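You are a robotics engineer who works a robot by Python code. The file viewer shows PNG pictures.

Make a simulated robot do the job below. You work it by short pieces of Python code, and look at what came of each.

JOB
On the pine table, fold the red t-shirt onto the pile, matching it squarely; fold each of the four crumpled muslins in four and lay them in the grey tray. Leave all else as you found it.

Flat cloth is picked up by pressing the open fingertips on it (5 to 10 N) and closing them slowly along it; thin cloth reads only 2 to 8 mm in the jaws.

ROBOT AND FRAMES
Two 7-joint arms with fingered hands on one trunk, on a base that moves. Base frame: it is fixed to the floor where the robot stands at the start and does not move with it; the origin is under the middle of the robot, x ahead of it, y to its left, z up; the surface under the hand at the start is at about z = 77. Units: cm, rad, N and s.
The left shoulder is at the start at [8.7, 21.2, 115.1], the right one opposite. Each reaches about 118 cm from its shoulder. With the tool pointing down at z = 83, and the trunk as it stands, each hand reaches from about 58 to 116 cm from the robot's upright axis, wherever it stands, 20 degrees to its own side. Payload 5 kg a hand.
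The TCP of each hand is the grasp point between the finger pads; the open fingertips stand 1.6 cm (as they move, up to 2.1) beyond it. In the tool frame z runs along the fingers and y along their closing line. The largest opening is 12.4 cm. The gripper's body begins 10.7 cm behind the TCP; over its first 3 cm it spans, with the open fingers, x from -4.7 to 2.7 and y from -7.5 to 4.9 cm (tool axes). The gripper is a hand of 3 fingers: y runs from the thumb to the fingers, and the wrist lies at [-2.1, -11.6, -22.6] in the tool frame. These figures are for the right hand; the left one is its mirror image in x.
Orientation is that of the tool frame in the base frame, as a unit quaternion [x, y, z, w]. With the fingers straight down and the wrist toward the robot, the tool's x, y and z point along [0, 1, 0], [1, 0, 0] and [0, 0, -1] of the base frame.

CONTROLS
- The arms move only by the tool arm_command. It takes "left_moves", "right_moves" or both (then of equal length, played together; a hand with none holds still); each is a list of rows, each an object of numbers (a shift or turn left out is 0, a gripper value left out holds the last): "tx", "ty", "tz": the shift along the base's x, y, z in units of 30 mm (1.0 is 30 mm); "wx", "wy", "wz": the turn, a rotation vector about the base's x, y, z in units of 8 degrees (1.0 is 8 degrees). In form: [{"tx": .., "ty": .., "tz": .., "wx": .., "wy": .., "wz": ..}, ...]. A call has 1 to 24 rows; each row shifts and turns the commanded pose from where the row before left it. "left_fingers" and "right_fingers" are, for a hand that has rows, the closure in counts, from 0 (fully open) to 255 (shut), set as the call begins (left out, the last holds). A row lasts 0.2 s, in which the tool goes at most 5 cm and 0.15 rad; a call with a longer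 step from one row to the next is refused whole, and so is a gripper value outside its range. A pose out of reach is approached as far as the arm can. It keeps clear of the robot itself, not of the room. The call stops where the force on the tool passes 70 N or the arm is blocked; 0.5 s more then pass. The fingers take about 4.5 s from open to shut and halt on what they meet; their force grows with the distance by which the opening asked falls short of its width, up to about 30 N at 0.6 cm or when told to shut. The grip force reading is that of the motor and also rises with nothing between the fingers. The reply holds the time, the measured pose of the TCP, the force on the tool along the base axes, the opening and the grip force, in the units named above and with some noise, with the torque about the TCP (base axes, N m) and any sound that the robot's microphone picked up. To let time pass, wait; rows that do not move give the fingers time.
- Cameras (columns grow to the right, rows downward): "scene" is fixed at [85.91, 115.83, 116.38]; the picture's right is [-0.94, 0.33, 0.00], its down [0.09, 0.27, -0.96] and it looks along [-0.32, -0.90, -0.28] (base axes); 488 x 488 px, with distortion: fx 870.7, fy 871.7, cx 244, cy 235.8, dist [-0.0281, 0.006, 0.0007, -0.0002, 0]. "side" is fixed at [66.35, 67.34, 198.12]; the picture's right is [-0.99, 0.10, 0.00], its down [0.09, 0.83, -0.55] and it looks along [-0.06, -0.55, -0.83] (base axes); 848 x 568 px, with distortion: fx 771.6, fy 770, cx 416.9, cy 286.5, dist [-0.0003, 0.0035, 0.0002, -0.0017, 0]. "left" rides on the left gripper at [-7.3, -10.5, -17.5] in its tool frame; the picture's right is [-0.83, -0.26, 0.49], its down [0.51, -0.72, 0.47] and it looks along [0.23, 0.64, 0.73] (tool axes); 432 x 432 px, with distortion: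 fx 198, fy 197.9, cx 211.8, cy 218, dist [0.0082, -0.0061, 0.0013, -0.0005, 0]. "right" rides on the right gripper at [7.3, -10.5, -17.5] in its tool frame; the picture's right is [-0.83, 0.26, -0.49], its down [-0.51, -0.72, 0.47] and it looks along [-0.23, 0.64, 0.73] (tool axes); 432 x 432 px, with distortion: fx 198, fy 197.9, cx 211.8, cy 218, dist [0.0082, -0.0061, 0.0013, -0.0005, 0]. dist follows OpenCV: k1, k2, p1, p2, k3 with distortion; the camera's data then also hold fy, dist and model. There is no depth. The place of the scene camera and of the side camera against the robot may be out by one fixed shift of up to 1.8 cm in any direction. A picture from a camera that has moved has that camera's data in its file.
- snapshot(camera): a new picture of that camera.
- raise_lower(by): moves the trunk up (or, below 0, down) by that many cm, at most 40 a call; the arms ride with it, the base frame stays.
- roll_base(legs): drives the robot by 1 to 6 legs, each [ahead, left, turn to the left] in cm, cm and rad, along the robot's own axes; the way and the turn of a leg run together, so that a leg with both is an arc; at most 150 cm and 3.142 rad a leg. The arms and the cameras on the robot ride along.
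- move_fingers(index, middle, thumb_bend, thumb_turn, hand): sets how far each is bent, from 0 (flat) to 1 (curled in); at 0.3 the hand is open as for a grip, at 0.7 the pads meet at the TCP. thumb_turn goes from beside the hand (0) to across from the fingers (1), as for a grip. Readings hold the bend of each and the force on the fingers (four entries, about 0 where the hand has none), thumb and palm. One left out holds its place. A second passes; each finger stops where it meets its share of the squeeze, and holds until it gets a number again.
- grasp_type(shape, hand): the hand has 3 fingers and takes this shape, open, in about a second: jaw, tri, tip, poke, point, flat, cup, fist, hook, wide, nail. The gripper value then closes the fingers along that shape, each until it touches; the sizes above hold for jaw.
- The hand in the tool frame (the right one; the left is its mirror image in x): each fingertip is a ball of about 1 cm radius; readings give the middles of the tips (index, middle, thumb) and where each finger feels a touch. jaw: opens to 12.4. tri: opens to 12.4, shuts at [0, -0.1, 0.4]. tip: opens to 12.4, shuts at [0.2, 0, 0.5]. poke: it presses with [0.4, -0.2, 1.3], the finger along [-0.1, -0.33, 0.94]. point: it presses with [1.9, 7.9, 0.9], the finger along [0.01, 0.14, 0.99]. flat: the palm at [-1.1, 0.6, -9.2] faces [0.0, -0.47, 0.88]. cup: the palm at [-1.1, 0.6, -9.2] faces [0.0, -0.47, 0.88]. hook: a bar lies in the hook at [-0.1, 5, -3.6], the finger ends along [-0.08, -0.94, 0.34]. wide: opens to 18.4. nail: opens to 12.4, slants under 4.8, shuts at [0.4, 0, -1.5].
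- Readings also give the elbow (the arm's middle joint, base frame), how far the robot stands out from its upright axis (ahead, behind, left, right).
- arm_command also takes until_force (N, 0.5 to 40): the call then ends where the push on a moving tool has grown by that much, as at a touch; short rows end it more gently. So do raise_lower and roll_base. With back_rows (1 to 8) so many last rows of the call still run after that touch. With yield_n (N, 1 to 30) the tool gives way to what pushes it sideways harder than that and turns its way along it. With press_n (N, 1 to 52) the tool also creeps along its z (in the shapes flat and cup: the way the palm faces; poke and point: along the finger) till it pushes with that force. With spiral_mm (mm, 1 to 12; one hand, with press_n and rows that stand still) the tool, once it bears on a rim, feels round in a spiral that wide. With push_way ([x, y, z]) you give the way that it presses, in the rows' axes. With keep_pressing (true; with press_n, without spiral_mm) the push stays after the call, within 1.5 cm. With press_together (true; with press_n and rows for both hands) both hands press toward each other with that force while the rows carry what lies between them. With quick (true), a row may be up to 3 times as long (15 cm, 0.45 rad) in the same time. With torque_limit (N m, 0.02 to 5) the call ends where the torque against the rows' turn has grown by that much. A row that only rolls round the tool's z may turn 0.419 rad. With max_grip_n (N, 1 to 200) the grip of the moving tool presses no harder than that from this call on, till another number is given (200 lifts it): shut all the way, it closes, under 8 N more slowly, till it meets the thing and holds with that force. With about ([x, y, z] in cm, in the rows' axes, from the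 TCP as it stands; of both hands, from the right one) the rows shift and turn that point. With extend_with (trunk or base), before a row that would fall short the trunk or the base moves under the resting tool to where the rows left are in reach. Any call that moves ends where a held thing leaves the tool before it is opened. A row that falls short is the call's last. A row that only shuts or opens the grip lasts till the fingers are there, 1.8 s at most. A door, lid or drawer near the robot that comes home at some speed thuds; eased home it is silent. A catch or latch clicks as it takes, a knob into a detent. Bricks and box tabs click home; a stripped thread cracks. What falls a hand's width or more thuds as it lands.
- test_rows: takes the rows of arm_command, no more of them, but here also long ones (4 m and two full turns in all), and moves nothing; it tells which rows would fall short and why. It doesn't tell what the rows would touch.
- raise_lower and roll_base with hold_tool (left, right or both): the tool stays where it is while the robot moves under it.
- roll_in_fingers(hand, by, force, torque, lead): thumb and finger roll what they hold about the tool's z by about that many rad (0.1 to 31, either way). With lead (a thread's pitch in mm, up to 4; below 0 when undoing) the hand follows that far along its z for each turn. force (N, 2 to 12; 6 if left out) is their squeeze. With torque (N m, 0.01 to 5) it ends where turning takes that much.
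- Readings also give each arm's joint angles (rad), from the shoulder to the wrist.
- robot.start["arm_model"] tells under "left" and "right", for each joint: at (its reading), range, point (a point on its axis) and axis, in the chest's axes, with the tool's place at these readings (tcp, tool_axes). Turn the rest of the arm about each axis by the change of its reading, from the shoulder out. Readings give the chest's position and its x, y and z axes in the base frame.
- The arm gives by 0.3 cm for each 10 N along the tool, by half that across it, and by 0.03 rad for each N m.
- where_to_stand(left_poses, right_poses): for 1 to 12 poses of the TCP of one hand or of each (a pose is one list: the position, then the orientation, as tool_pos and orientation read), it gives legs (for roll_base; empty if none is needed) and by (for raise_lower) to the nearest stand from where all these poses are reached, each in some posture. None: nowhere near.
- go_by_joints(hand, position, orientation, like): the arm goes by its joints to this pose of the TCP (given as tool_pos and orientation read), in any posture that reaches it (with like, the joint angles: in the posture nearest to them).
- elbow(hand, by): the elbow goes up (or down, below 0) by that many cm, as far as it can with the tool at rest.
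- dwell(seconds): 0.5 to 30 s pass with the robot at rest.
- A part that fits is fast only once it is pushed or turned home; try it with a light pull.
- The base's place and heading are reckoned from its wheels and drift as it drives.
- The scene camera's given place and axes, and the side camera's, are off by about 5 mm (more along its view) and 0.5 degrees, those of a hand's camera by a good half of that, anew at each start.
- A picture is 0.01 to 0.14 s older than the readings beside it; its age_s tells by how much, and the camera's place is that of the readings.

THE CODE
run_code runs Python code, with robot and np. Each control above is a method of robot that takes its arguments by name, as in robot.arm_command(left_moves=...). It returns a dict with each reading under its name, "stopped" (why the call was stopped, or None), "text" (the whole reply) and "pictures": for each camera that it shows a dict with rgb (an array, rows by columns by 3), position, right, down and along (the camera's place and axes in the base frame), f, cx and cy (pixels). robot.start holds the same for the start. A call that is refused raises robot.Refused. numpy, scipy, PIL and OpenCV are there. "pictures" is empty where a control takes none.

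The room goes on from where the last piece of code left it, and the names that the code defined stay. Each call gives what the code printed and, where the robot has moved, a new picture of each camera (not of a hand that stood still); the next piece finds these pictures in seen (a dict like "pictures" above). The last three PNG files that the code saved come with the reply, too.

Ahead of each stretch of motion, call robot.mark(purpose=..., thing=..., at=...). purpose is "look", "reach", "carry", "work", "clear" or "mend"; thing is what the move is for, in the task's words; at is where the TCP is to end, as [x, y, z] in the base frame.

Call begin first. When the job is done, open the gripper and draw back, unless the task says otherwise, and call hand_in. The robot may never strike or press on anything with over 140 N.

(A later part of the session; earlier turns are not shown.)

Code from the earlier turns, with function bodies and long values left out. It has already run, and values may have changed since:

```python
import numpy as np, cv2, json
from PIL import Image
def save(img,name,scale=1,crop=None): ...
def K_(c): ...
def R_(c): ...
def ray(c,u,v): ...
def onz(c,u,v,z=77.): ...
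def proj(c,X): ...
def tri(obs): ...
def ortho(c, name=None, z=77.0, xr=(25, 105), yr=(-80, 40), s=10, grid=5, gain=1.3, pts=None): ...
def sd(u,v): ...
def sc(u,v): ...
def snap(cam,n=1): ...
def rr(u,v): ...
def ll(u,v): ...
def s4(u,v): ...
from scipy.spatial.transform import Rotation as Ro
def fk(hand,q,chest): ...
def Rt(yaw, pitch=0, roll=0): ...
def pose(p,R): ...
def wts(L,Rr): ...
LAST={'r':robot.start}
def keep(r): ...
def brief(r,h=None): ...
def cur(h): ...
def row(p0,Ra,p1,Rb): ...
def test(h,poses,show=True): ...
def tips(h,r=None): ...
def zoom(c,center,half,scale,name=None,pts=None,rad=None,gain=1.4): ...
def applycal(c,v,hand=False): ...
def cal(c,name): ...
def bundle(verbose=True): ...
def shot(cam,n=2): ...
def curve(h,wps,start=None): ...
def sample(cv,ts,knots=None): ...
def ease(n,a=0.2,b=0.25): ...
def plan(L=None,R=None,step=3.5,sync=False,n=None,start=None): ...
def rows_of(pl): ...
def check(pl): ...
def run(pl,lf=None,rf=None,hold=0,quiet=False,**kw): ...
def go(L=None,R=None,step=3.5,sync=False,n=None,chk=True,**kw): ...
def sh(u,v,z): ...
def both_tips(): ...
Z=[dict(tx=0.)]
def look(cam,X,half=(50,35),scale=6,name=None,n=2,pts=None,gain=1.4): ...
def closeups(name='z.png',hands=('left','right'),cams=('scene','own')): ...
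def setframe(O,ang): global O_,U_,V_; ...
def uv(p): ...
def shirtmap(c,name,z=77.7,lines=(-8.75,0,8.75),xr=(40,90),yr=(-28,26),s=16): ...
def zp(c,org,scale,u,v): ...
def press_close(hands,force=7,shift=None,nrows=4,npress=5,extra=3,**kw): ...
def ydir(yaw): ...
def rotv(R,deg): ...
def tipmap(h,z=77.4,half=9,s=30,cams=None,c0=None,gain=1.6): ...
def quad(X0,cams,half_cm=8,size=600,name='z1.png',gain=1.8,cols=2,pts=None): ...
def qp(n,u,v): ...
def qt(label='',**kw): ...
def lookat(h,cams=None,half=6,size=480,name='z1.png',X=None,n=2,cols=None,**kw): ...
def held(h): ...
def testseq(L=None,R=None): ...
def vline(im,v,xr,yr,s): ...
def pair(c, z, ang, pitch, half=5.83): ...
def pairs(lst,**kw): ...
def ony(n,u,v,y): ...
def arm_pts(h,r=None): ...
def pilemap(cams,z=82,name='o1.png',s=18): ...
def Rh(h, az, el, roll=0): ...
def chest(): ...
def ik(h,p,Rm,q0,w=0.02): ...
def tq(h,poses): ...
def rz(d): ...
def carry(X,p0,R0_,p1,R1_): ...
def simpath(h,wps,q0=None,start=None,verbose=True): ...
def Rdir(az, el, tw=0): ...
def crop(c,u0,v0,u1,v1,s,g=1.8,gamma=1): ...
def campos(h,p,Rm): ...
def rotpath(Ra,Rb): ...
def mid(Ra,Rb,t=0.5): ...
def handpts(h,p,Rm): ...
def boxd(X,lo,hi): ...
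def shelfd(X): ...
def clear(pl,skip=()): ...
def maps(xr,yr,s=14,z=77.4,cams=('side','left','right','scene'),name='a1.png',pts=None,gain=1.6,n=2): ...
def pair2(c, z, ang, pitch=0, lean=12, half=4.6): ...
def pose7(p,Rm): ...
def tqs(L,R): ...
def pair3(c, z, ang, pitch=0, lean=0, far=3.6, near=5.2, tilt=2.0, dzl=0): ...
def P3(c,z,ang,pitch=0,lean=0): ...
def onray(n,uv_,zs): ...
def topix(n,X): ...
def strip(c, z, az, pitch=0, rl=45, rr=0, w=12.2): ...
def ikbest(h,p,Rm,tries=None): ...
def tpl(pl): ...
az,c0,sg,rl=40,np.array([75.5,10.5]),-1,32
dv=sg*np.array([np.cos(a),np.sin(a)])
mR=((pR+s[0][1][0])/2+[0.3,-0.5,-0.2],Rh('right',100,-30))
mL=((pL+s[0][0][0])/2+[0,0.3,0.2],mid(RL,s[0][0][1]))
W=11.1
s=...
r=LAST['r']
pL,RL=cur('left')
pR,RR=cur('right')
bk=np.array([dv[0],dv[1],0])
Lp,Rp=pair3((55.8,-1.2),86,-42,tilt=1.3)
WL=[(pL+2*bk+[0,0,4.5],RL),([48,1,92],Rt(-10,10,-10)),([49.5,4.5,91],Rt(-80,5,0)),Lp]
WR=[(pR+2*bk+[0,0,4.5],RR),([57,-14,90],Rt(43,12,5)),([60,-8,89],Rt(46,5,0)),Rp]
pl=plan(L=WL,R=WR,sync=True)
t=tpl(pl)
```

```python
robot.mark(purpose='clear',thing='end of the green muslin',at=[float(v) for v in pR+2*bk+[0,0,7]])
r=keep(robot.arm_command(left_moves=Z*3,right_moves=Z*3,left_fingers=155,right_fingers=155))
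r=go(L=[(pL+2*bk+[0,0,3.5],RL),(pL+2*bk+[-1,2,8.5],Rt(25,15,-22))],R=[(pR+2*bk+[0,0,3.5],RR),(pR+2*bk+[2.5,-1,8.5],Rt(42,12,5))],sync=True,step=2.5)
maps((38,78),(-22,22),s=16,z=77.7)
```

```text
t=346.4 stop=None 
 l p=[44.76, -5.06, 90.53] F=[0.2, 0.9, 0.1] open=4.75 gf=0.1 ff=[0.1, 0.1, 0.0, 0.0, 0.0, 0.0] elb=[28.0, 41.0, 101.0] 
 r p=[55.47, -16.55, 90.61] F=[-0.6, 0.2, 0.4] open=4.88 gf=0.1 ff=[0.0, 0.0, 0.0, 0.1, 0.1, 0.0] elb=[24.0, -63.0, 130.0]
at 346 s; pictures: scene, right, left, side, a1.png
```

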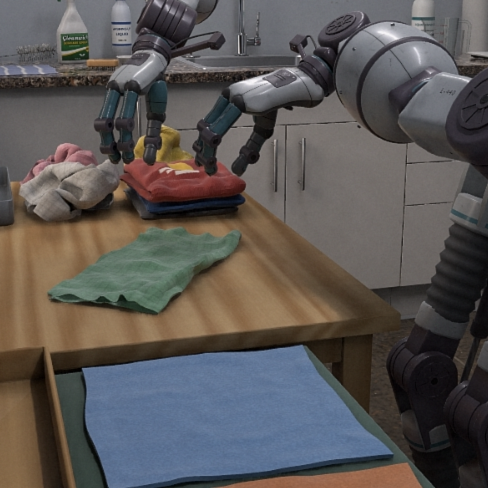

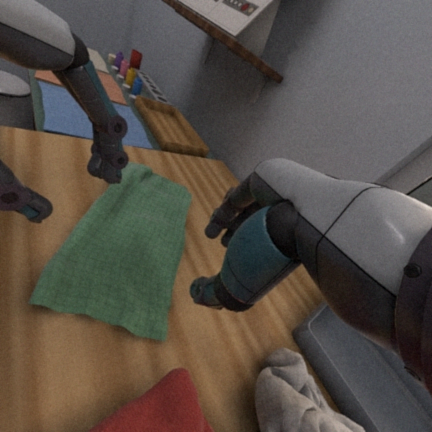

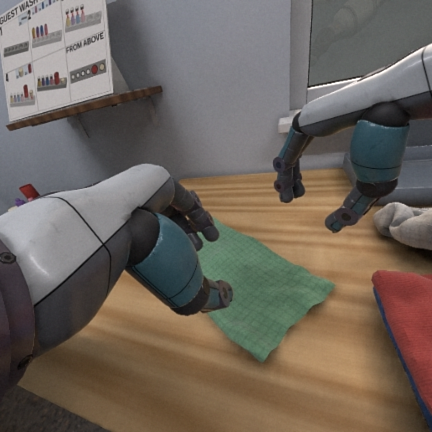

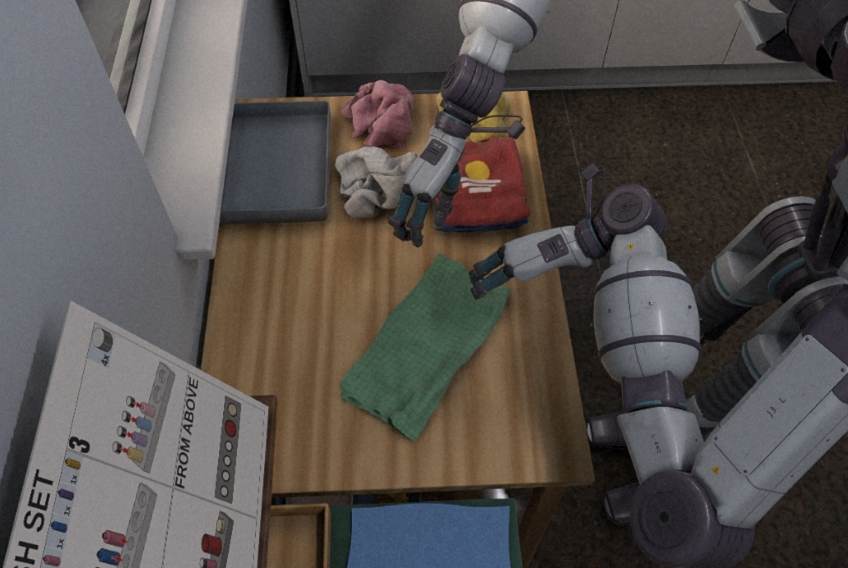

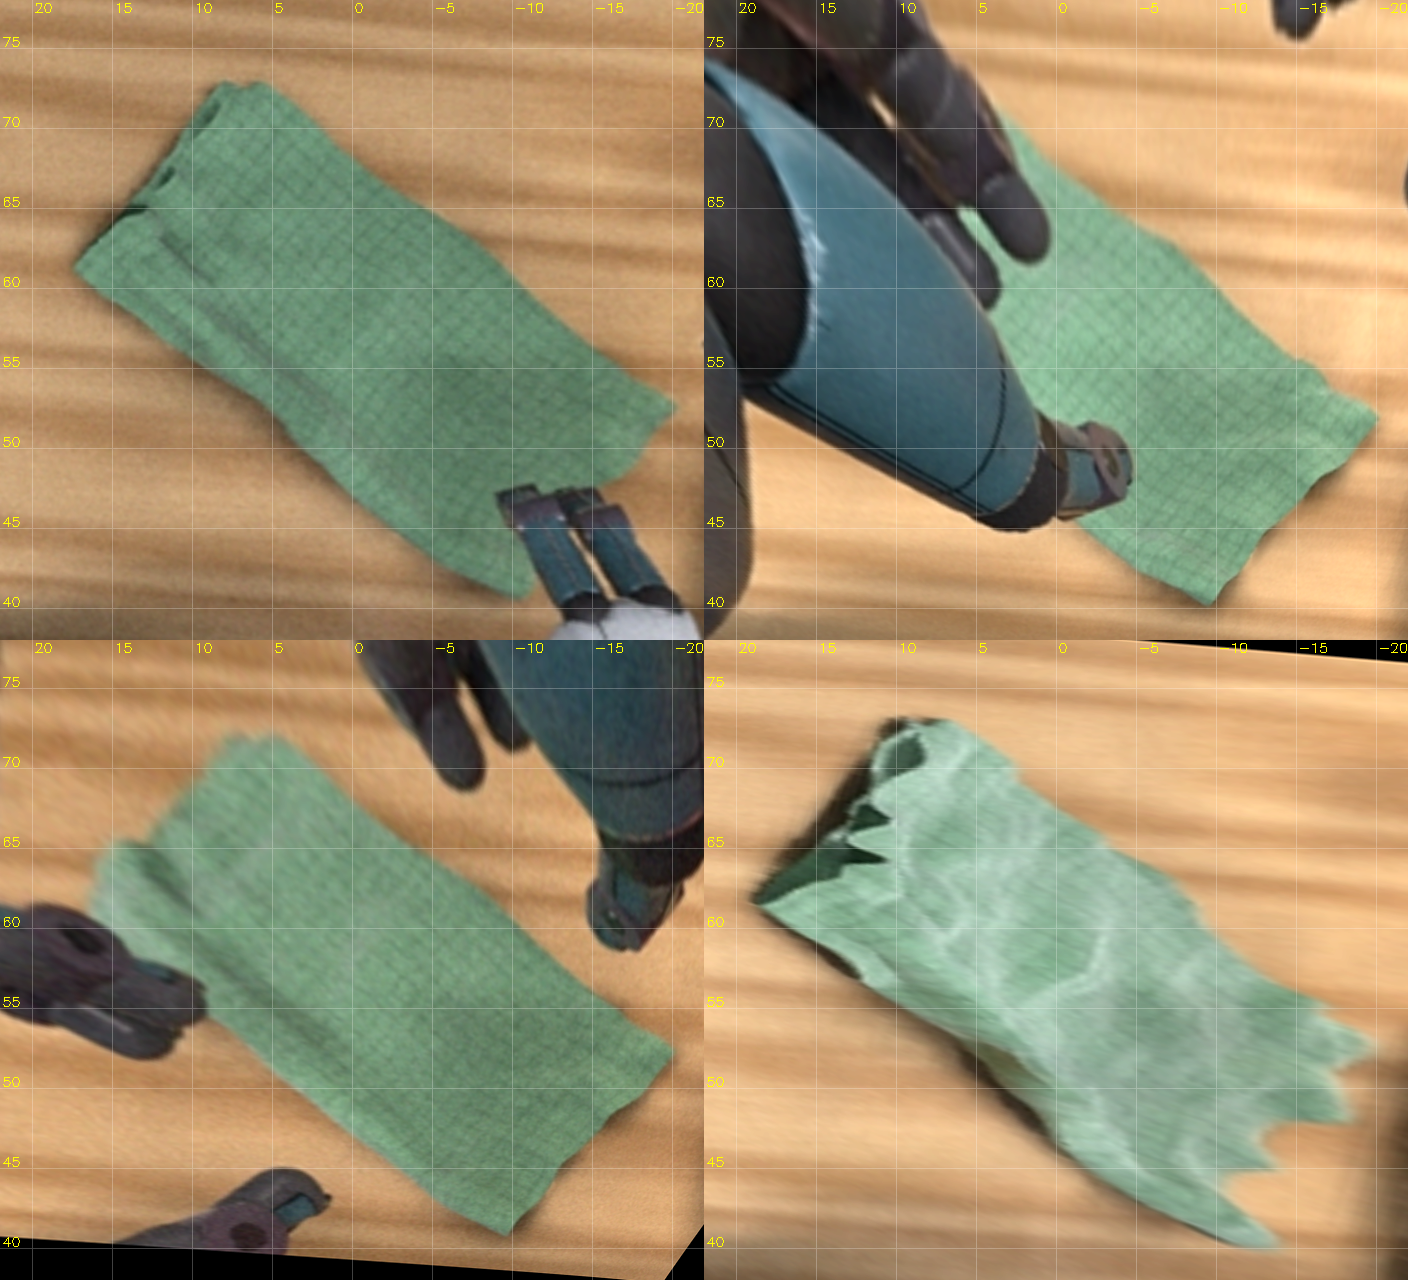

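```python
cen=(56.7,-1.8); ang=-40
def PP(c,z,ang,pitch=0,lean=0,d=0,dzl=0): return pair3(c,z,ang,pitch,lean,far=4.2-d/2,near=4.5-d/2,tilt=1.2,dzl=dzl)
Lp,Rp=PP(cen,79.4,ang,dzl=-0.3); Lh,Rh_=PP(cen,84,ang)
WL=[([47.5,1,92.5],Rt(-20,10,-10)),([50,4,90],Rt(-85,5,0)),Lh,Lp]
WR=[([58.5,-13,91],Rt(45,7,3)),([60.5,-7.5,89],Rt(48,3,0)),Rh_,Rp]
pl=plan(L=WL,R=WR,sync=True); t=tpl(pl); print(t,len(pl['left'][0]))
robot.mark(purpose='reach',thing='mid-line of the green muslin',at=[float(v) for v in Rp[0]])
if t=='OK':
    r=run(pl,lf=140,rf=140); print(r['left_joint angles'], r['right_joint angles']); T0=(np.array(r['left_torque']),np.array(r['right_torque'])); print(T0)
    r=keep(robot.arm_command(left_moves=Z*6,right_moves=Z*6,press_n=8)); brief(r); print(r['left_fingertips'],r['right_fingertips'],r['left_torque'],r['right_torque'])
    def balance(r):
        for h in ('left','right'):
            Rm=Ro.from_quat(r[h+'_orientation']).as_matrix(); F=Rm.T@np.array(r[h+'_contact_force']); T=Rm.T@np.array(r[h+'_torque'])*100
            if abs(F[2])>2: print(h,'contact at tool x,y = %.1f %.1f'%((1.45*F[0]-T[1])/F[2],(T[0]+1.45*F[1])/F[2]),'F',F.round(1))
    balance(r)
```

```text
OK 25
t=351.9 stop=None 
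 l p=[53.3, 1.07, 79.17] F=[0.4, 1.0, 0.1] open=5.41 gf=0.1 ff=[0.1, 0.1, 0.0, 0.0, 0.1, 0.1] elb=[44.0, 42.0, 124.0] 
 r p=[59.93, -4.48, 79.33] F=[-1.3, 0.3, -0.2] open=5.45 gf=0.0 ff=[0.1, 0.1, 0.0, 0.0, 0.0, 0.0] elb=[39.0, -50.0, 125.0]
[1.522, 0.515, -1.97, 1.548, 2.121, -0.909, -1.585] [1.508, 0.709, -2.002, 1.815, 0.66, -0.482, 0.784]
(array([-0.16,  0.04,  0.05]), array([-0.03, -0.17, -0.11]))
t=353.6 stop=None 
 l p=[53.22, 1.06, 78.44] F=[0.0, 1.9, 9.0] open=5.58 gf=0.1 ff=[0.0, 0.0, 0.0, 0.1, 0.8, 0.0] elb=[44.0, 42.0, 124.0] 
 r p=[59.96, -4.36, 78.83] F=[-0.2, 1.1, 9.6] open=5.54 gf=0.0 ff=[0.0, 0.0, 0.0, 0.0, 2.4, 0.0] elb=[39.0, -50.0, 124.0]
[[-0.9, 3.62, 0.49], [1.55, 3.84, 0.47], [-0.02, -3.95, 0.42]] [[0.72, 3.8, 0.51], [-1.58, 3.71, 0.46], [0.02, -3.89, 0.38]] [0.08, -0.25, 0.09] [-0.43, 0.17, -0.08]
left contact at tool x,y = 1.8 -2.2 F [-1.2 -1.4 -9. ]
right contact at tool x,y = -1.7 -4.7 F [ 0.8  0.8 -9.6]
at 354 s; pictures: scene, right, left, side
```

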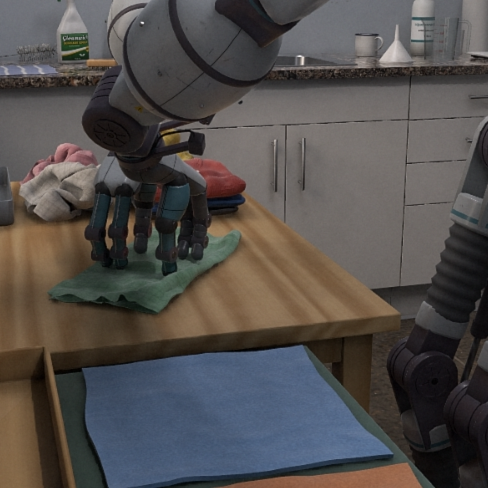

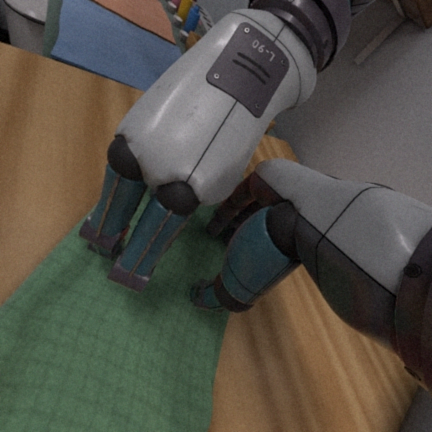

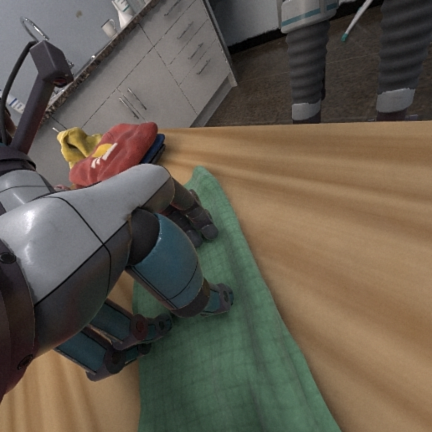

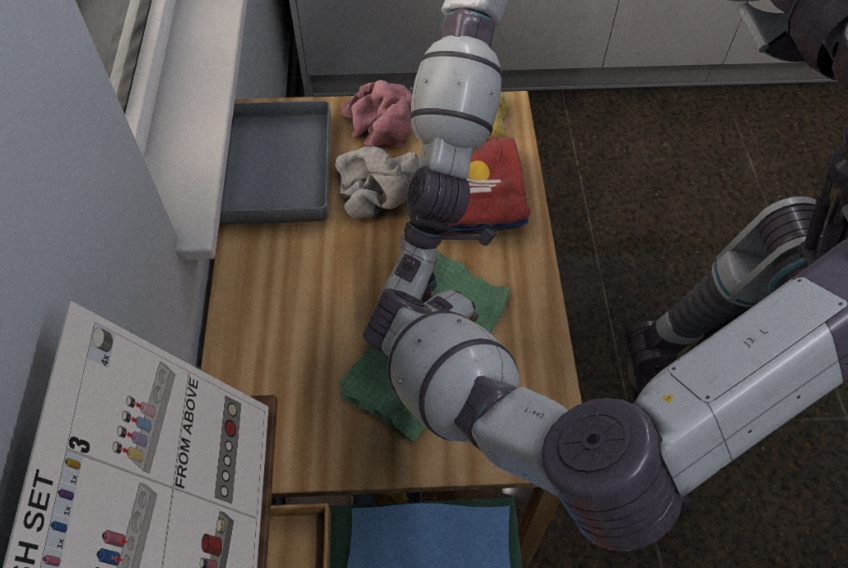

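```python
def tiprow(h,deg):
    Rm=cur(h)[1]; w=Rm[:,0]*deg/8   # about tool x: +deg lowers the fingers' side
    return dict(wx=float(w[0]),wy=float(w[1]),wz=float(w[2]))
Rm=cur('right')[1]; print((Ro.from_rotvec(np.radians(1)*Rm[:,0]).as_matrix()@Rm@np.array([0,4,0])-Rm@np.array([0,4,0])).round(3))
def balance(r,T0):
    for h,t0 in zip(('left','right'),T0):
        Rm=Ro.from_quat(r[h+'_orientation']).as_matrix(); F=Rm.T@np.array(r[h+'_contact_force']); T=Rm.T@(np.array(r[h+'_torque'])-t0)*100
        if abs(F[2])>2: print(h,'contact at tool x,y = %.1f %.1f'%(-T[1]/F[2],T[0]/F[2]),'F',F.round(1),'tilt %.2f'%np.degrees(np.arcsin(Rm[2,1])),'roll %.2f'%np.degrees(np.arcsin(Rm[2,0])))
balance(r,T0)
r=keep(robot.arm_command(left_moves=[tiprow('left',1.0)]+Z*2,right_moves=[tiprow('right',1.0)]+Z*2,press_n=8)); brief(r); balance(r,T0)
```

```text
[ 0.    0.   -0.07]
left contact at tool x,y = 0.8 -4.1 F [-1.2 -1.4 -9. ] tilt 0.40 roll -0.10
right contact at tool x,y = 0.0 -5.5 F [ 0.8  0.8 -9.6] tilt 0.66 roll -0.13
t=354.4 stop=None 
 l p=[53.22, 1.04, 78.44] F=[-0.2, 2.3, 6.6] open=5.58 gf=0.0 ff=[0.1, 0.1, 0.0, 0.0, 0.0, 0.0] elb=[44.0, 42.0, 124.0] 
 r p=[60.07, -4.37, 78.81] F=[-0.7, 0.1, 6.6] open=5.58 gf=0.1 ff=[0.0, 0.1, 0.1, 0.0, 0.4, 0.1] elb=[39.0, -49.0, 125.0]
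left contact at tool x,y = 0.2 -0.5 F [-1.6 -1.6 -6.6] tilt 0.07 roll 0.15
right contact at tool x,y = 0.6 -4.0 F [ 0.6 -0.4 -6.6] tilt 0.19 roll -0.18
at 354 s; pictures: scene, side
```

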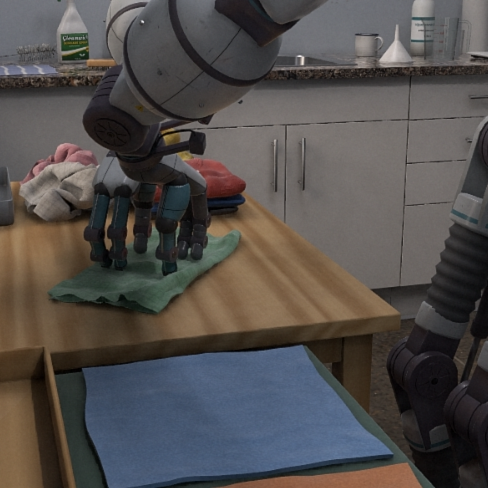

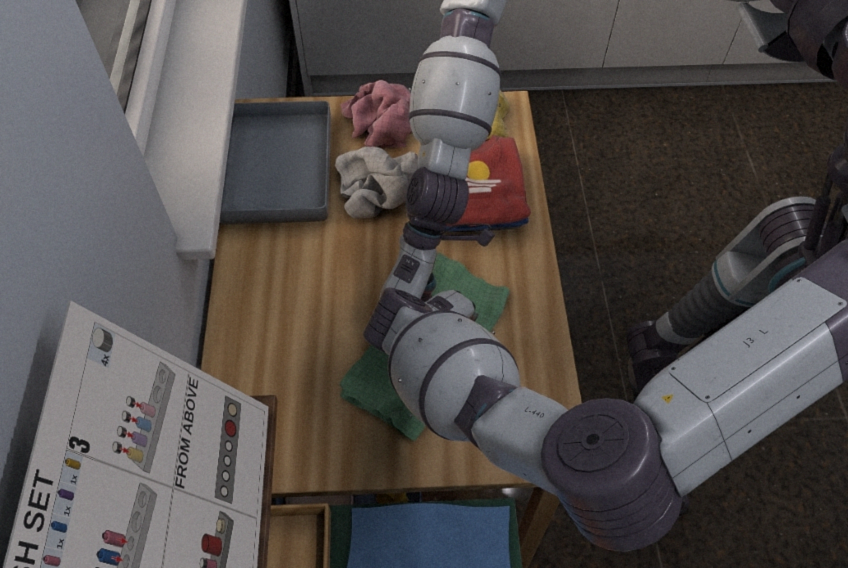

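```python
r=keep(robot.arm_command(left_moves=Z*3,right_moves=[tiprow('right',0.7)]+Z*2,press_n=8.5)); balance(r,T0)
r=keep(robot.arm_command(left_moves=Z*9,right_moves=Z*9,left_fingers=255,right_fingers=255,press_n=8.5)); brief(r); print(r['left_fingertips'],r['right_fingertips'])
Lq,Rq=PP(cen,86,ang,d=0.5)
robot.mark(purpose='work',thing='fold the green muslin in four',at=[float(v) for v in Rq[0]])
r=go(L=[Lq],R=[Rq],step=1.6,hold=1)
quad(np.array([56.7,-1.8,82.]),{c:shot(c,2) for c in ['scene','side','left','right']},half_cm=16,size=600,name='a1.png',gain=2.2)
```

```text
left contact at tool x,y = -0.1 -0.9 F [-0.9 -1.3 -9.2] tilt -0.04 roll 0.11
right contact at tool x,y = -0.3 0.4 F [ 1.7 -0.6 -9.4] tilt -0.06 roll -0.51
t=360.2 stop=None 
 l p=[53.4, 0.86, 78.54] F=[2.7, -4.4, 8.9] open=0.00 gf=29.7 ff=[0.0, 0.0, 0.0, 0.0, 1.5, 0.1] elb=[44.0, 42.0, 124.0] 
 r p=[59.98, -4.28, 78.86] F=[-2.9, 4.6, 7.6] open=0.00 gf=29.9 ff=[0.0, 0.1, 0.0, 0.0, 0.0, 0.1] elb=[39.0, -49.0, 125.0]
[[-0.87, 0.6, 0.52], [1.17, 0.44, 0.64], [-0.01, -1.3, 0.54]] [[0.99, 0.61, 0.61], [-1.81, -0.07, 0.38], [0.13, -1.09, 0.45]]
t=361.9 stop=None 
 l p=[53.46, 1.02, 85.51] F=[2.7, -3.8, -0.4] open=0.00 gf=29.9 ff=[0.0, 0.0, 0.0, 0.0, 0.0, 0.0] elb=[44.0, 44.0, 127.0] 
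 r p=[59.74, -4.35, 85.59] F=[-3.4, 5.0, 0.9] open=0.00 gf=29.6 ff=[0.0, 0.1, 0.0, 0.0, 0.0, 0.1] elb=[39.0, -51.0, 129.0]
at 362 s; pictures: scene, right, left, side, a1.png
```

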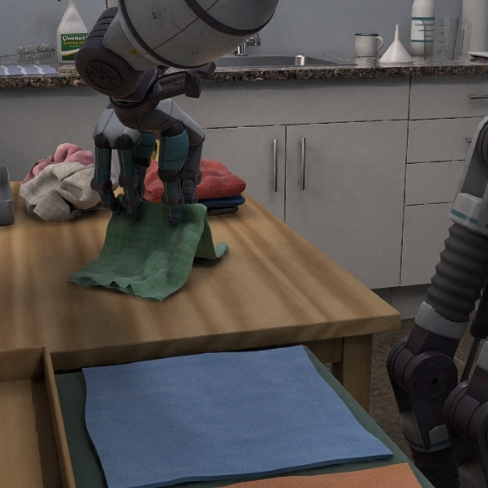

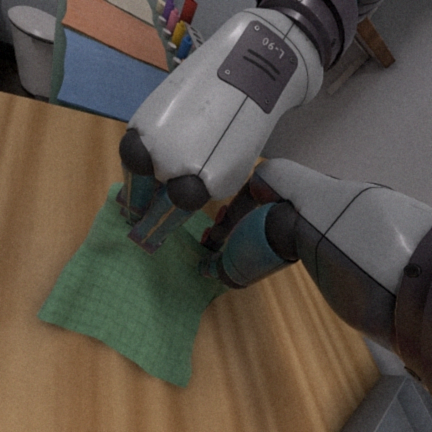

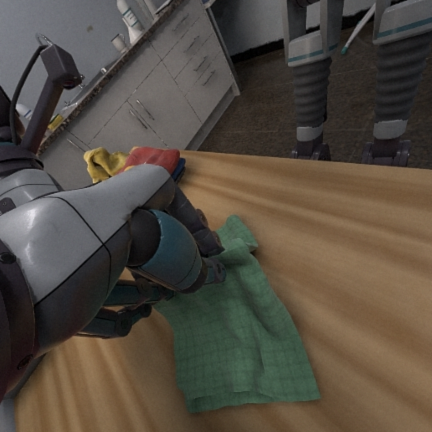

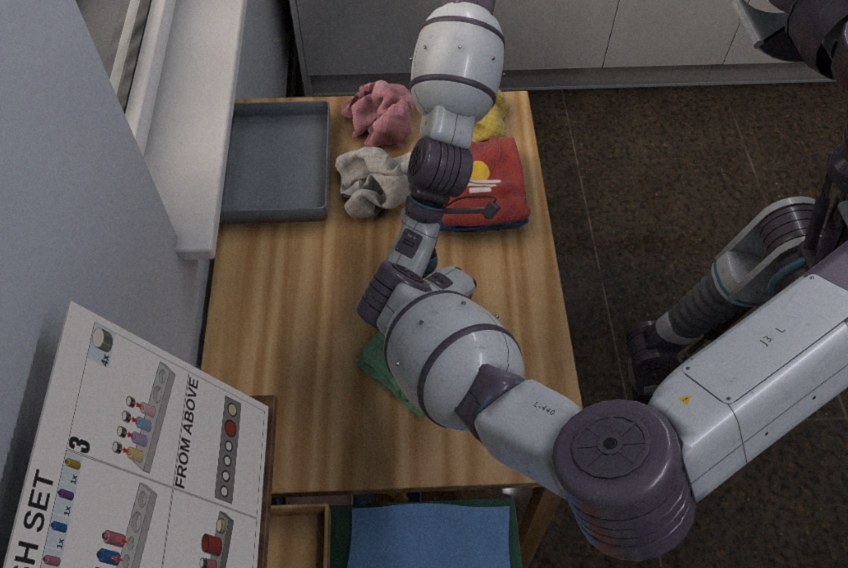

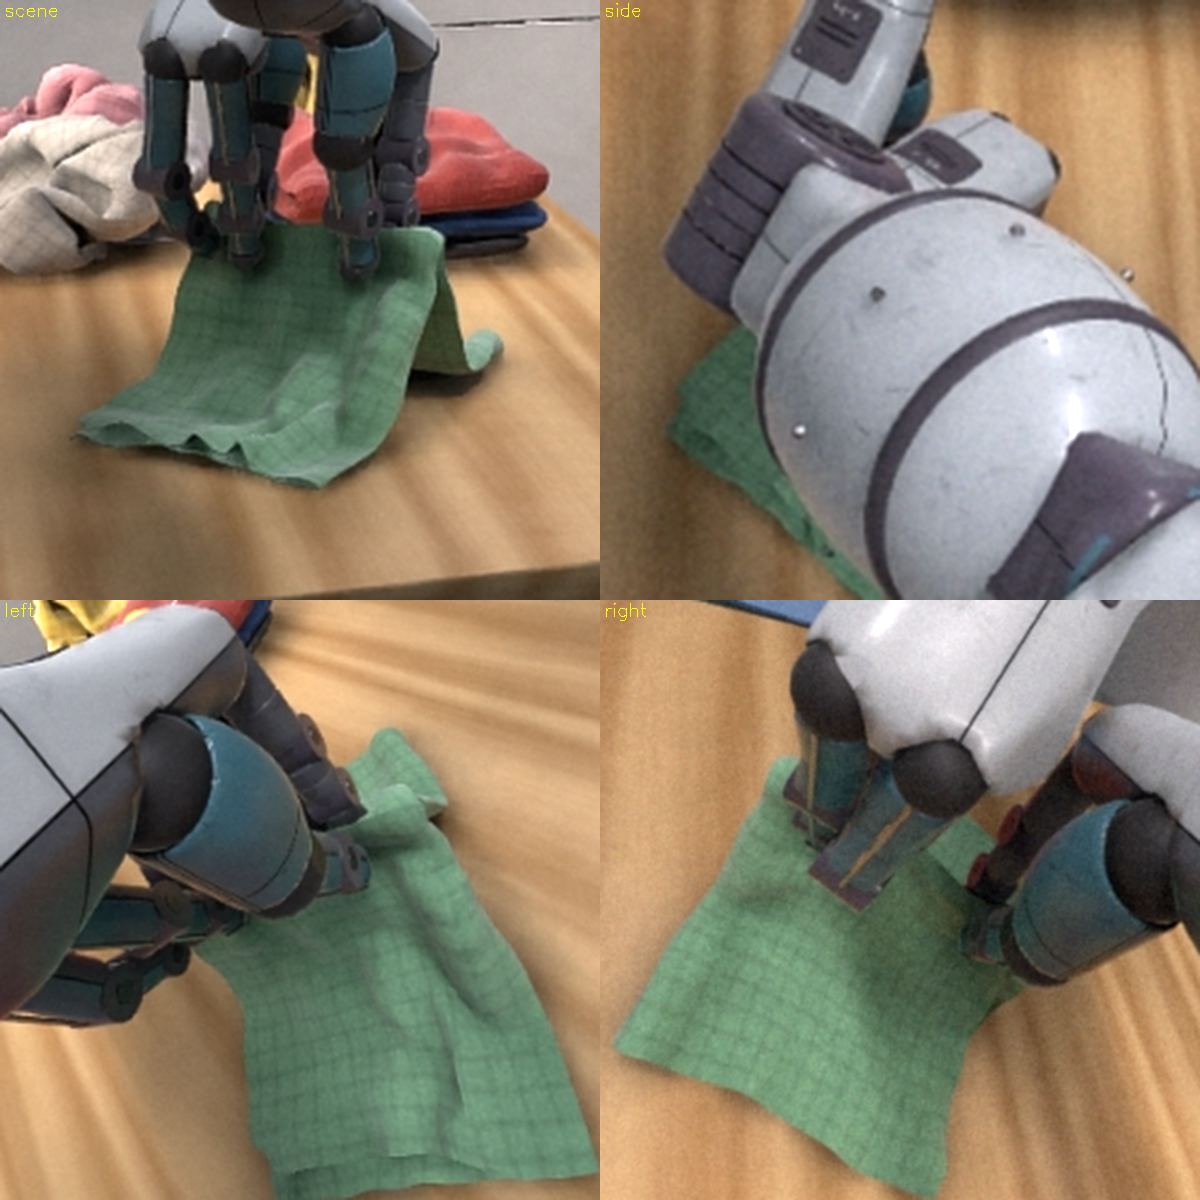

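```python
s=[PP((57,-2),93,-40,d=0.8),PP((61,-5),99,-28,d=0.8),PP((73,-17),99.5,-4,4,5,d=0.8)]
pl=plan(L=[a[0] for a in s],R=[a[1] for a in s],sync=True,step=3); t=tpl(pl); print(t); clear(pl)
robot.mark(purpose='carry',thing='green muslin to the grey tray',at=[87,-37.5,82])
if t=='OK':
    r=run(pl,hold=2); print(r['left_joint angles'], r['right_joint angles'])
    quad(np.array([72,-17,91.]),{c:shot(c,2) for c in ['scene','side','left','right']},half_cm=14,size=600,name='a1.png',gain=2.2)
```

```text
OK
left {}
right {}
t=365.7 stop=None 
 l p=[68.82, -16.57, 99.56] F=[2.2, 0.0, -0.6] open=0.00 gf=29.9 ff=[0.1, 0.0, 0.0, 0.1, 0.0, 0.0] elb=[49.0, 33.0, 135.0] 
 r p=[76.76, -17.36, 99.43] F=[-2.8, 1.7, 0.6] open=0.00 gf=30.1 ff=[0.0, 0.1, 0.0, 0.1, 0.1, 0.0] elb=[40.0, -50.0, 134.0]
[1.777, 0.319, -1.904, 1.447, 2.129, -0.614, -0.878] [1.756, 0.73, -1.84, 1.377, 2.124, -0.892, -1.131]
at 367 s; pictures: scene, right, left, side, a1.png
```

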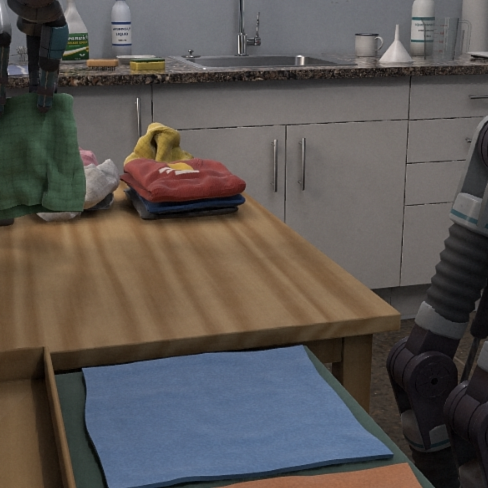

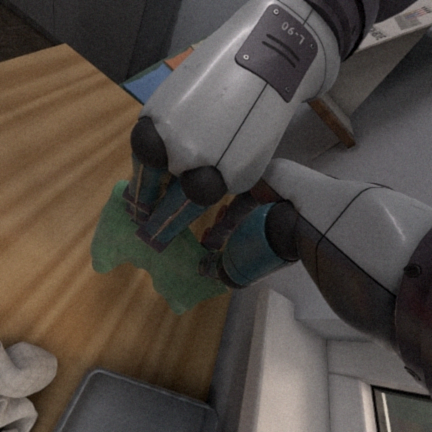

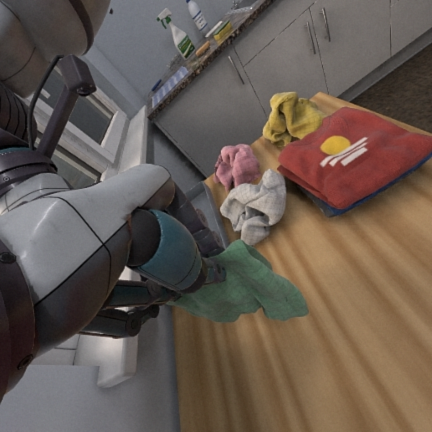

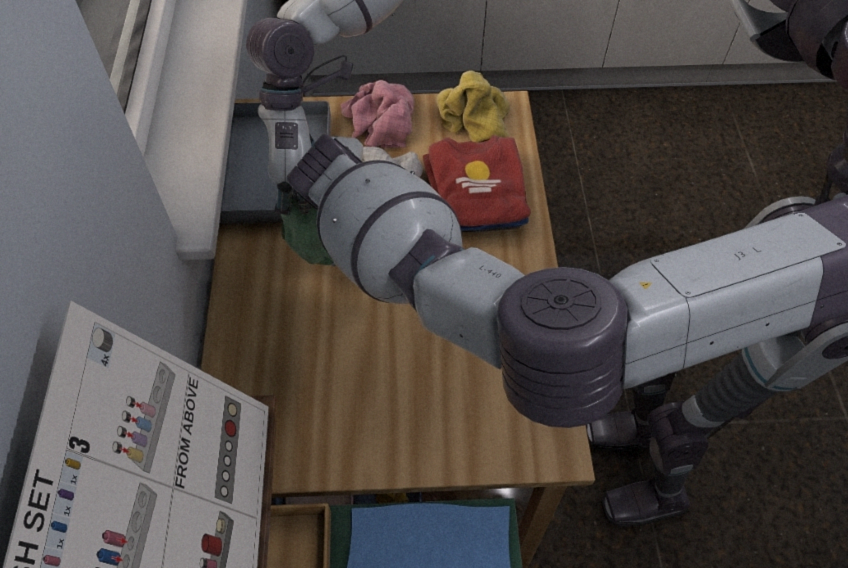

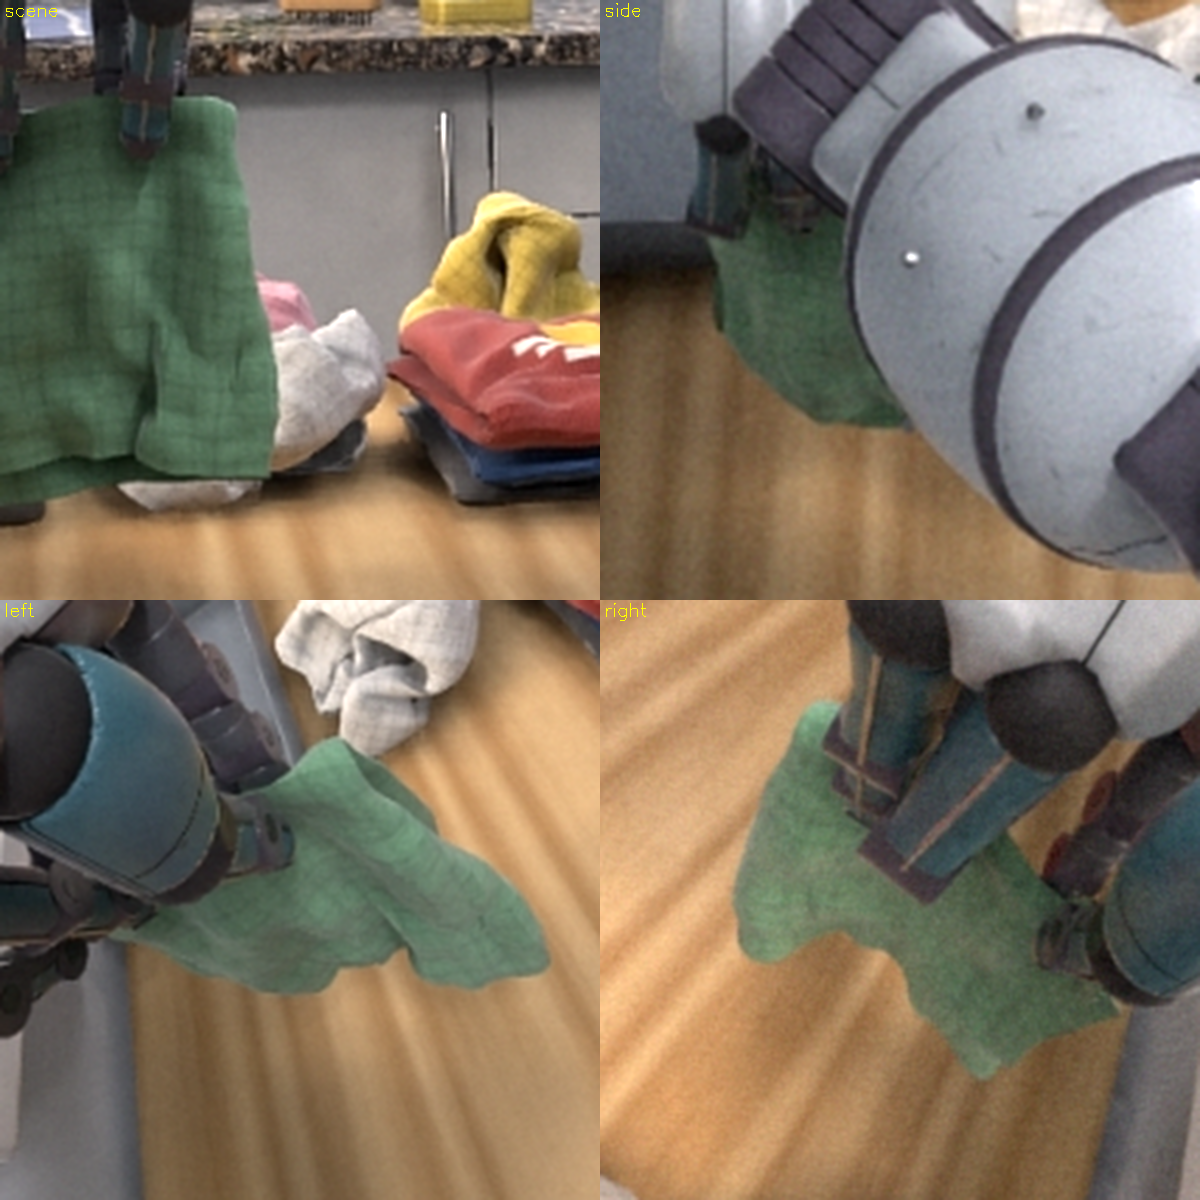

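```python
cs,cr,cl=shot('side',4),shot('right',6),shot('left',4)
Image.fromarray(np.hstack([crop(cr,200,270,340,432,6,2.0),crop(cs,160,100,260,262,6,1.5)])).save('a1.png')
```

```text
at 372 s; pictures: a1.png
```

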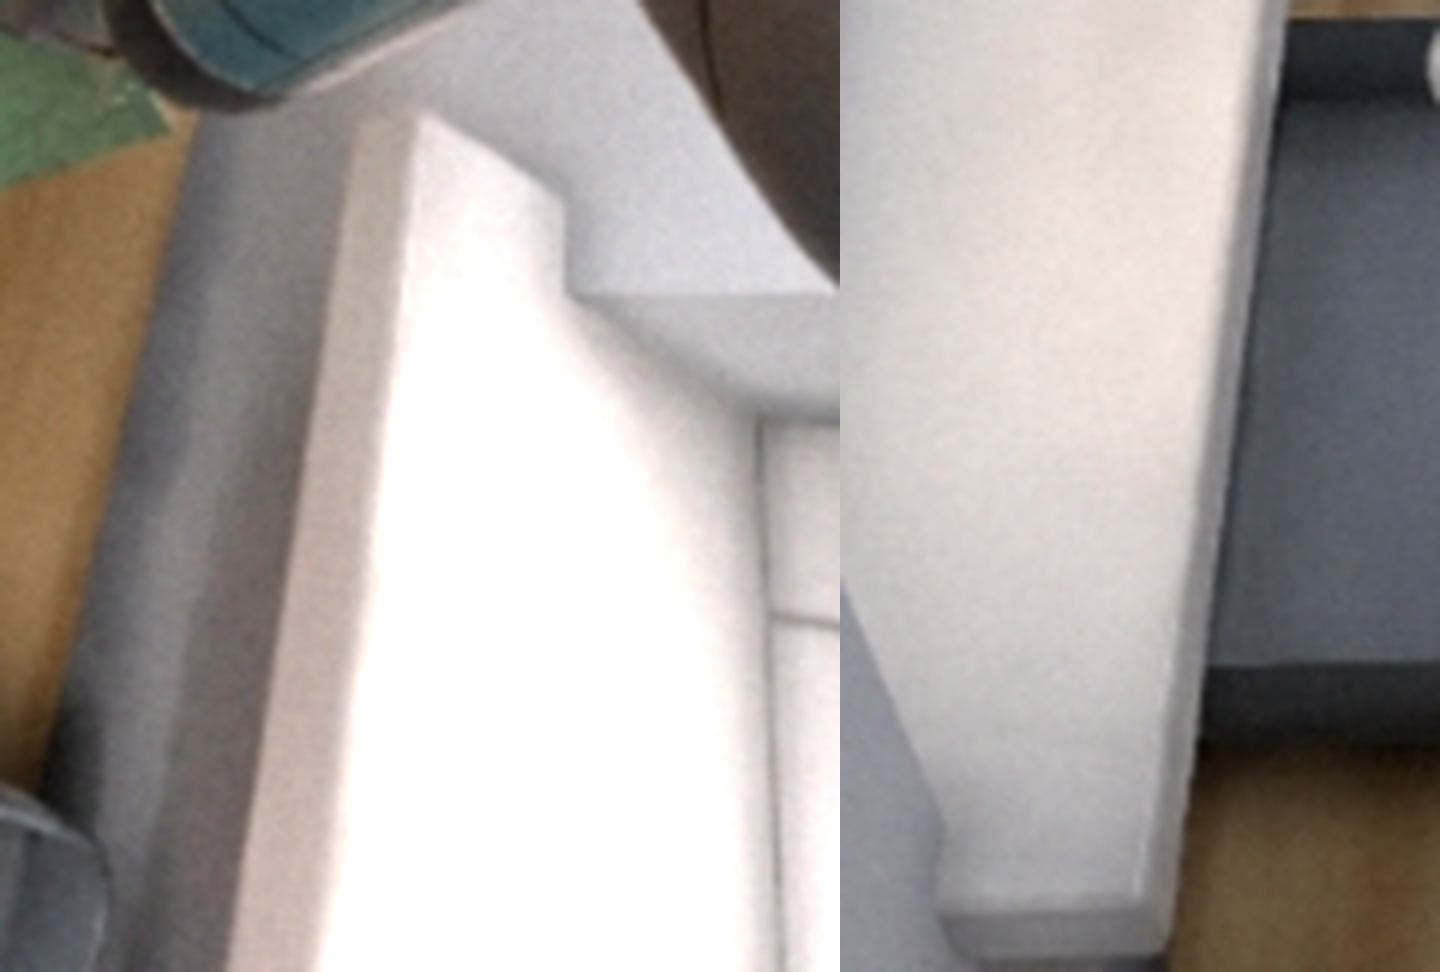

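```python
rp=lambda x,y:(cr,200+x/6-.5,270+y/6-.5); sp=lambda x,y:(cs,160+(x-840)/6-.5,100+y/6-.5)
St,e=tri([rp(422,113),sp(1145,905)]); Sb,e2=tri([rp(360,120),sp(1167,950)]); print(St,e,Sb,e2)
for x,y in [(1197,735),(1222,520),(1250,280),(1285,10)]: print('sill bottom edge',onz(*sp(x,y),Sb[2]).round(2))
for x,y in [(228,965),(290,540)]: print('sill bottom (r)',onz(*rp(x,y),Sb[2]).round(2))
for x,y in [(10,812),(70,835),(100,890),(100,950)]: print('tray rim (r)',onz(*rp(x,y),81).round(2))
for u,v in [(93,371),(68,410),(210,407),(150,387)]: print('tray rim',onz(cr,u,v,81).round(2))
```

```text
[ 92.52 -14.14  92.24] [0.05 0.05] [ 92.37 -14.15  90.02] [0.07 0.07]
sill bottom edge [ 91.88 -22.02  90.02]
sill bottom edge [ 91.43 -30.38  90.02]
sill bottom edge [ 90.89 -40.4   90.02]
sill bottom edge [ 90.11 -52.64  90.02]
sill bottom (r) [ 90.96 -31.97  90.02]
sill bottom (r) [ 91.35 -24.65  90.02]
tray rim (r) [ 91.07 -31.69  81.  ]
tray rim (r) [ 93.07 -31.87  81.  ]
tray rim (r) [ 94.34 -32.8   81.  ]
tray rim (r) [ 94.66 -33.91  81.  ]
tray rim [ 73.65 -30.75  81.  ]
tray rim [ 72.96 -34.65  81.  ]
tray rim [ 92.79 -31.71  81.  ]
tray rim [ 81.93 -31.01  81.  ]
at 372 s; pictures: none, as the robot has not moved
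```

```python
def sillgap(pl):
    best=(99,)
    for h,(P,Rs) in pl.items():
        sg_=1 if h=='right' else -1
        loc=[(x*sg_,y,z) for x,ys,zs in [(-2.7,(-1,0,1.5),(0.5,-1)),(-3.7,(2,4,6.5),(-3,-5,-7,-9)),(-4.7,(-7.5,-3,0,4.9),(-10.7,-13.7,-16))] for y in ys for z in zs]
        for i,(p,Rm) in enumerate(zip(P,Rs)):
            for q in loc:
                X=p+Rm@np.array(q); fx=92.4+0.059*(X[1]+14.15)
                d=np.linalg.norm([max(0,fx-X[0]),max(0,X[1]+14.1),max(0,90-X[2],X[2]-92.3)]) if X[0]<fx or not 90<X[2]<92.3 else fx-X[0]
                if d<best[0]: best=(round(float(d),1),h,i,q)
    return best
def xt(y): return 83.3+0.058*(y+36)
def traypath(y_end,zf,d=0.9,ys=16.2,lean=14,dx=0):
    # zf: height of what the muslin is laid on
    W=[((78.5,-29),zf+22.8,14,9),((xt(-48)-0.6,y_end-ys+4),zf+22,27,13),((xt(y_end-ys),y_end-ys),zf+18,33,lean)]
    W2=[((xt(y_end-ys+1.5),y_end-ys+1.5),zf+14.8,33,lean),((xt(y_end-9),y_end-9),zf+12.8,34,lean),((xt(y_end-4),y_end-4),zf+9,35,lean),((xt(y_end),y_end),zf+4.8,37,lean)]
    f=lambda W:[PP((c[0]+dx,c[1]),z,-3.4,p,l,d=d) for c,z,p,l in W]
    return f(W),f(W2)
s1,s2=traypath(-36.8,77.5)
pl=plan(L=[a[0] for a in s1+s2],R=[a[1] for a in s1+s2],sync=True,step=2.6); print(tpl(pl),len(pl['left'][0])); clear(pl,skip=('sill',)); print(sillgap(pl))
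simpath('left',[a[0] for a in s1+s2]); simpath('right',[a[1] for a in s1+s2]);
```

```text
left hand would fall short: row 9, 10 (row 9: joint 2 at its end (1 is at the shoulder); short by 1.7 cm and 0.017 rad; the last pose is in reach with the trunk moved by  33
left {'table': (5.0, 'thumb', 32)}
right {'wall': (6.1, 'wrist', 32), 'table': (6.3, 'knuckle', 32)}
(1.2, 'right', 25, (-3.7, 2, -3))
l [ 74.5 -28.8 100.3] e=0.00 q [ 1.64  0.13 -1.75  1.16  2.19 -0.57 -1.04] elb [ 50.  24. 129.] wr [ 74. -12. 119.]
l [ 78.  -48.8  99.5] e=0.00 q [ 1.45 -0.38 -1.42  0.39  2.33 -0.67 -1.54] elb [ 43.   0. 123.] wr [ 76. -28. 114.]
l [ 78.3 -52.8  95.5] e=2.69 q [ 1.4  -0.39 -1.57  0.39  2.72 -0.55 -1.82] elb [ 42.  -0. 120.] wr [ 74. -29. 108.]
l [ 78.4 -51.3  92.3] e=2.75 q [ 1.36 -0.39 -1.57  0.35  2.76 -0.57 -1.89] elb [ 41.  -0. 119.] wr [ 73. -28. 105.]
l [ 78.7 -45.6  90.3] e=1.69 q [ 1.34 -0.39 -1.57  0.22  2.83 -0.72 -1.99] elb [ 41.  -0. 118.] wr [ 76. -23. 102.]
l [ 79.  -40.6  86.5] e=0.53 q [ 1.28 -0.36 -1.41  0.16  2.72 -0.82 -2.07] elb [ 41.   1. 116.] wr [ 77. -18.  98.]
l [ 79.2 -36.6  82.3] e=0.93 q [ 1.23 -0.31 -1.35  0.16  2.72 -0.87 -2.16] elb [ 41.   3. 114.] wr [ 76. -13.  93.]
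r [ 82.2 -29.2 100.3] e=0.00 q [ 1.79  0.72 -1.87  1.18  2.06 -1.02 -1.29] elb [ 40. -50. 136.] wr [ 80. -35. 125.]
r [ 85.7 -49.2  99.5] e=0.00 q [ 1.78  0.74 -1.91  0.88  1.99 -1.11 -1.59] elb [ 40. -51. 135.] wr [ 83. -50. 125.]
r [ 86.1 -53.2  95.5] e=0.00 q [ 1.73  0.71 -1.95  0.8   1.93 -1.06 -1.64] elb [ 40. -50. 133.] wr [ 83. -51. 121.]
r [ 86.1 -51.7  92.3] e=0.00 q [ 1.69  0.69 -1.95  0.79  1.93 -1.02 -1.63] elb [ 41. -49. 132.] wr [ 83. -50. 117.]
r [ 86.5 -46.   90.3] e=0.00 q [ 1.69  0.64 -1.99  0.86  1.89 -0.97 -1.5 ] elb [ 42. -47. 131.] wr [ 83. -43. 115.]
r [ 86.8 -41.   86.5] e=0.00 q [ 1.65  0.57 -2.01  0.85  1.85 -0.93 -1.42] elb [ 44. -44. 130.] wr [ 84. -38. 112.]
r [ 87.  -37.   82.3] e=0.00 q [ 1.6   0.48 -2.04  0.8   1.82 -0.89 -1.36] elb [ 45. -41. 127.] wr [ 84. -33. 107.]
at 372 s; pictures: scene, side
```

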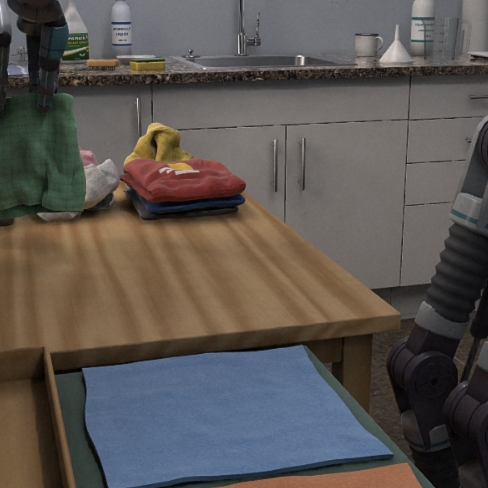

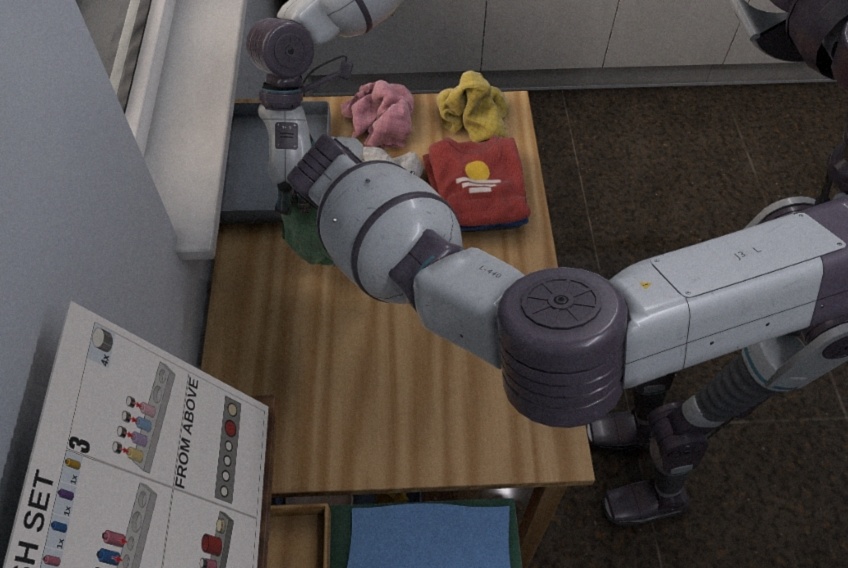

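```python
def shifted(wps,dy,dx=0): return [(np.array(p,float)+[dx,dy,0],Q) for p,Q in wps]
s1,s2=traypath(-39.5,77.5)
for dy in (10,14,18):
    pl=plan(L=shifted([a[0] for a in s1+s2],dy),R=shifted([a[1] for a in s1+s2],dy),sync=True,step=2.6); print(dy,tpl(pl))
simpath('left',shifted([a[0] for a in s1+s2],14));
cs=shot('side',2); print([onz(cs,u,v,3).round(1) for u,v in [(588,430),(604,507)]], LAST['r']['robot x, y, heading'], LAST['r']['stands out'])
```

```text
10 OK
14 OK
18 OK
l [ 74.5 -14.8 100.3] e=0.00 q [ 1.64  0.39 -1.73  1.35  2.21 -0.61 -1.13] elb [ 47.  36. 129.] wr [ 74.   2. 119.]
l [ 78.  -37.5  99.5] e=0.00 q [ 1.45 -0.03 -1.51  0.89  2.29 -0.55 -1.37] elb [ 47.  16. 121.] wr [ 76. -16. 114.]
l [ 78.1 -41.5  95.5] e=0.00 q [ 1.33 -0.15 -1.36  0.69  2.35 -0.59 -1.63] elb [ 45.  11. 117.] wr [ 76. -19. 108.]
l [ 78.2 -40.   92.3] e=0.00 q [ 1.29 -0.15 -1.33  0.65  2.36 -0.62 -1.7 ] elb [ 44.  11. 115.] wr [ 76. -18. 104.]
l [ 78.5 -34.3  90.3] e=0.00 q [ 1.24 -0.04 -1.31  0.75  2.37 -0.64 -1.74] elb [ 44.  16. 113.] wr [ 77. -12. 102.]
l [ 78.8 -29.3  86.5] e=0.00 q [ 1.19  0.02 -1.26  0.73  2.4  -0.71 -1.84] elb [ 43.  19. 111.] wr [77. -7. 98.]
l [ 79.1 -25.3  82.3] e=0.00 q [ 1.13  0.02 -1.19  0.63  2.44 -0.81 -1.98] elb [ 41.  19. 109.] wr [77. -2. 93.]
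[array([ 11.3, -11. ,   3. ]), array([12., 10.,  3.])] [-0.25, 0.1, -0.003] [82.0, 26.0, 42.0, 59.0]
at 372 s; pictures: scene, side
```

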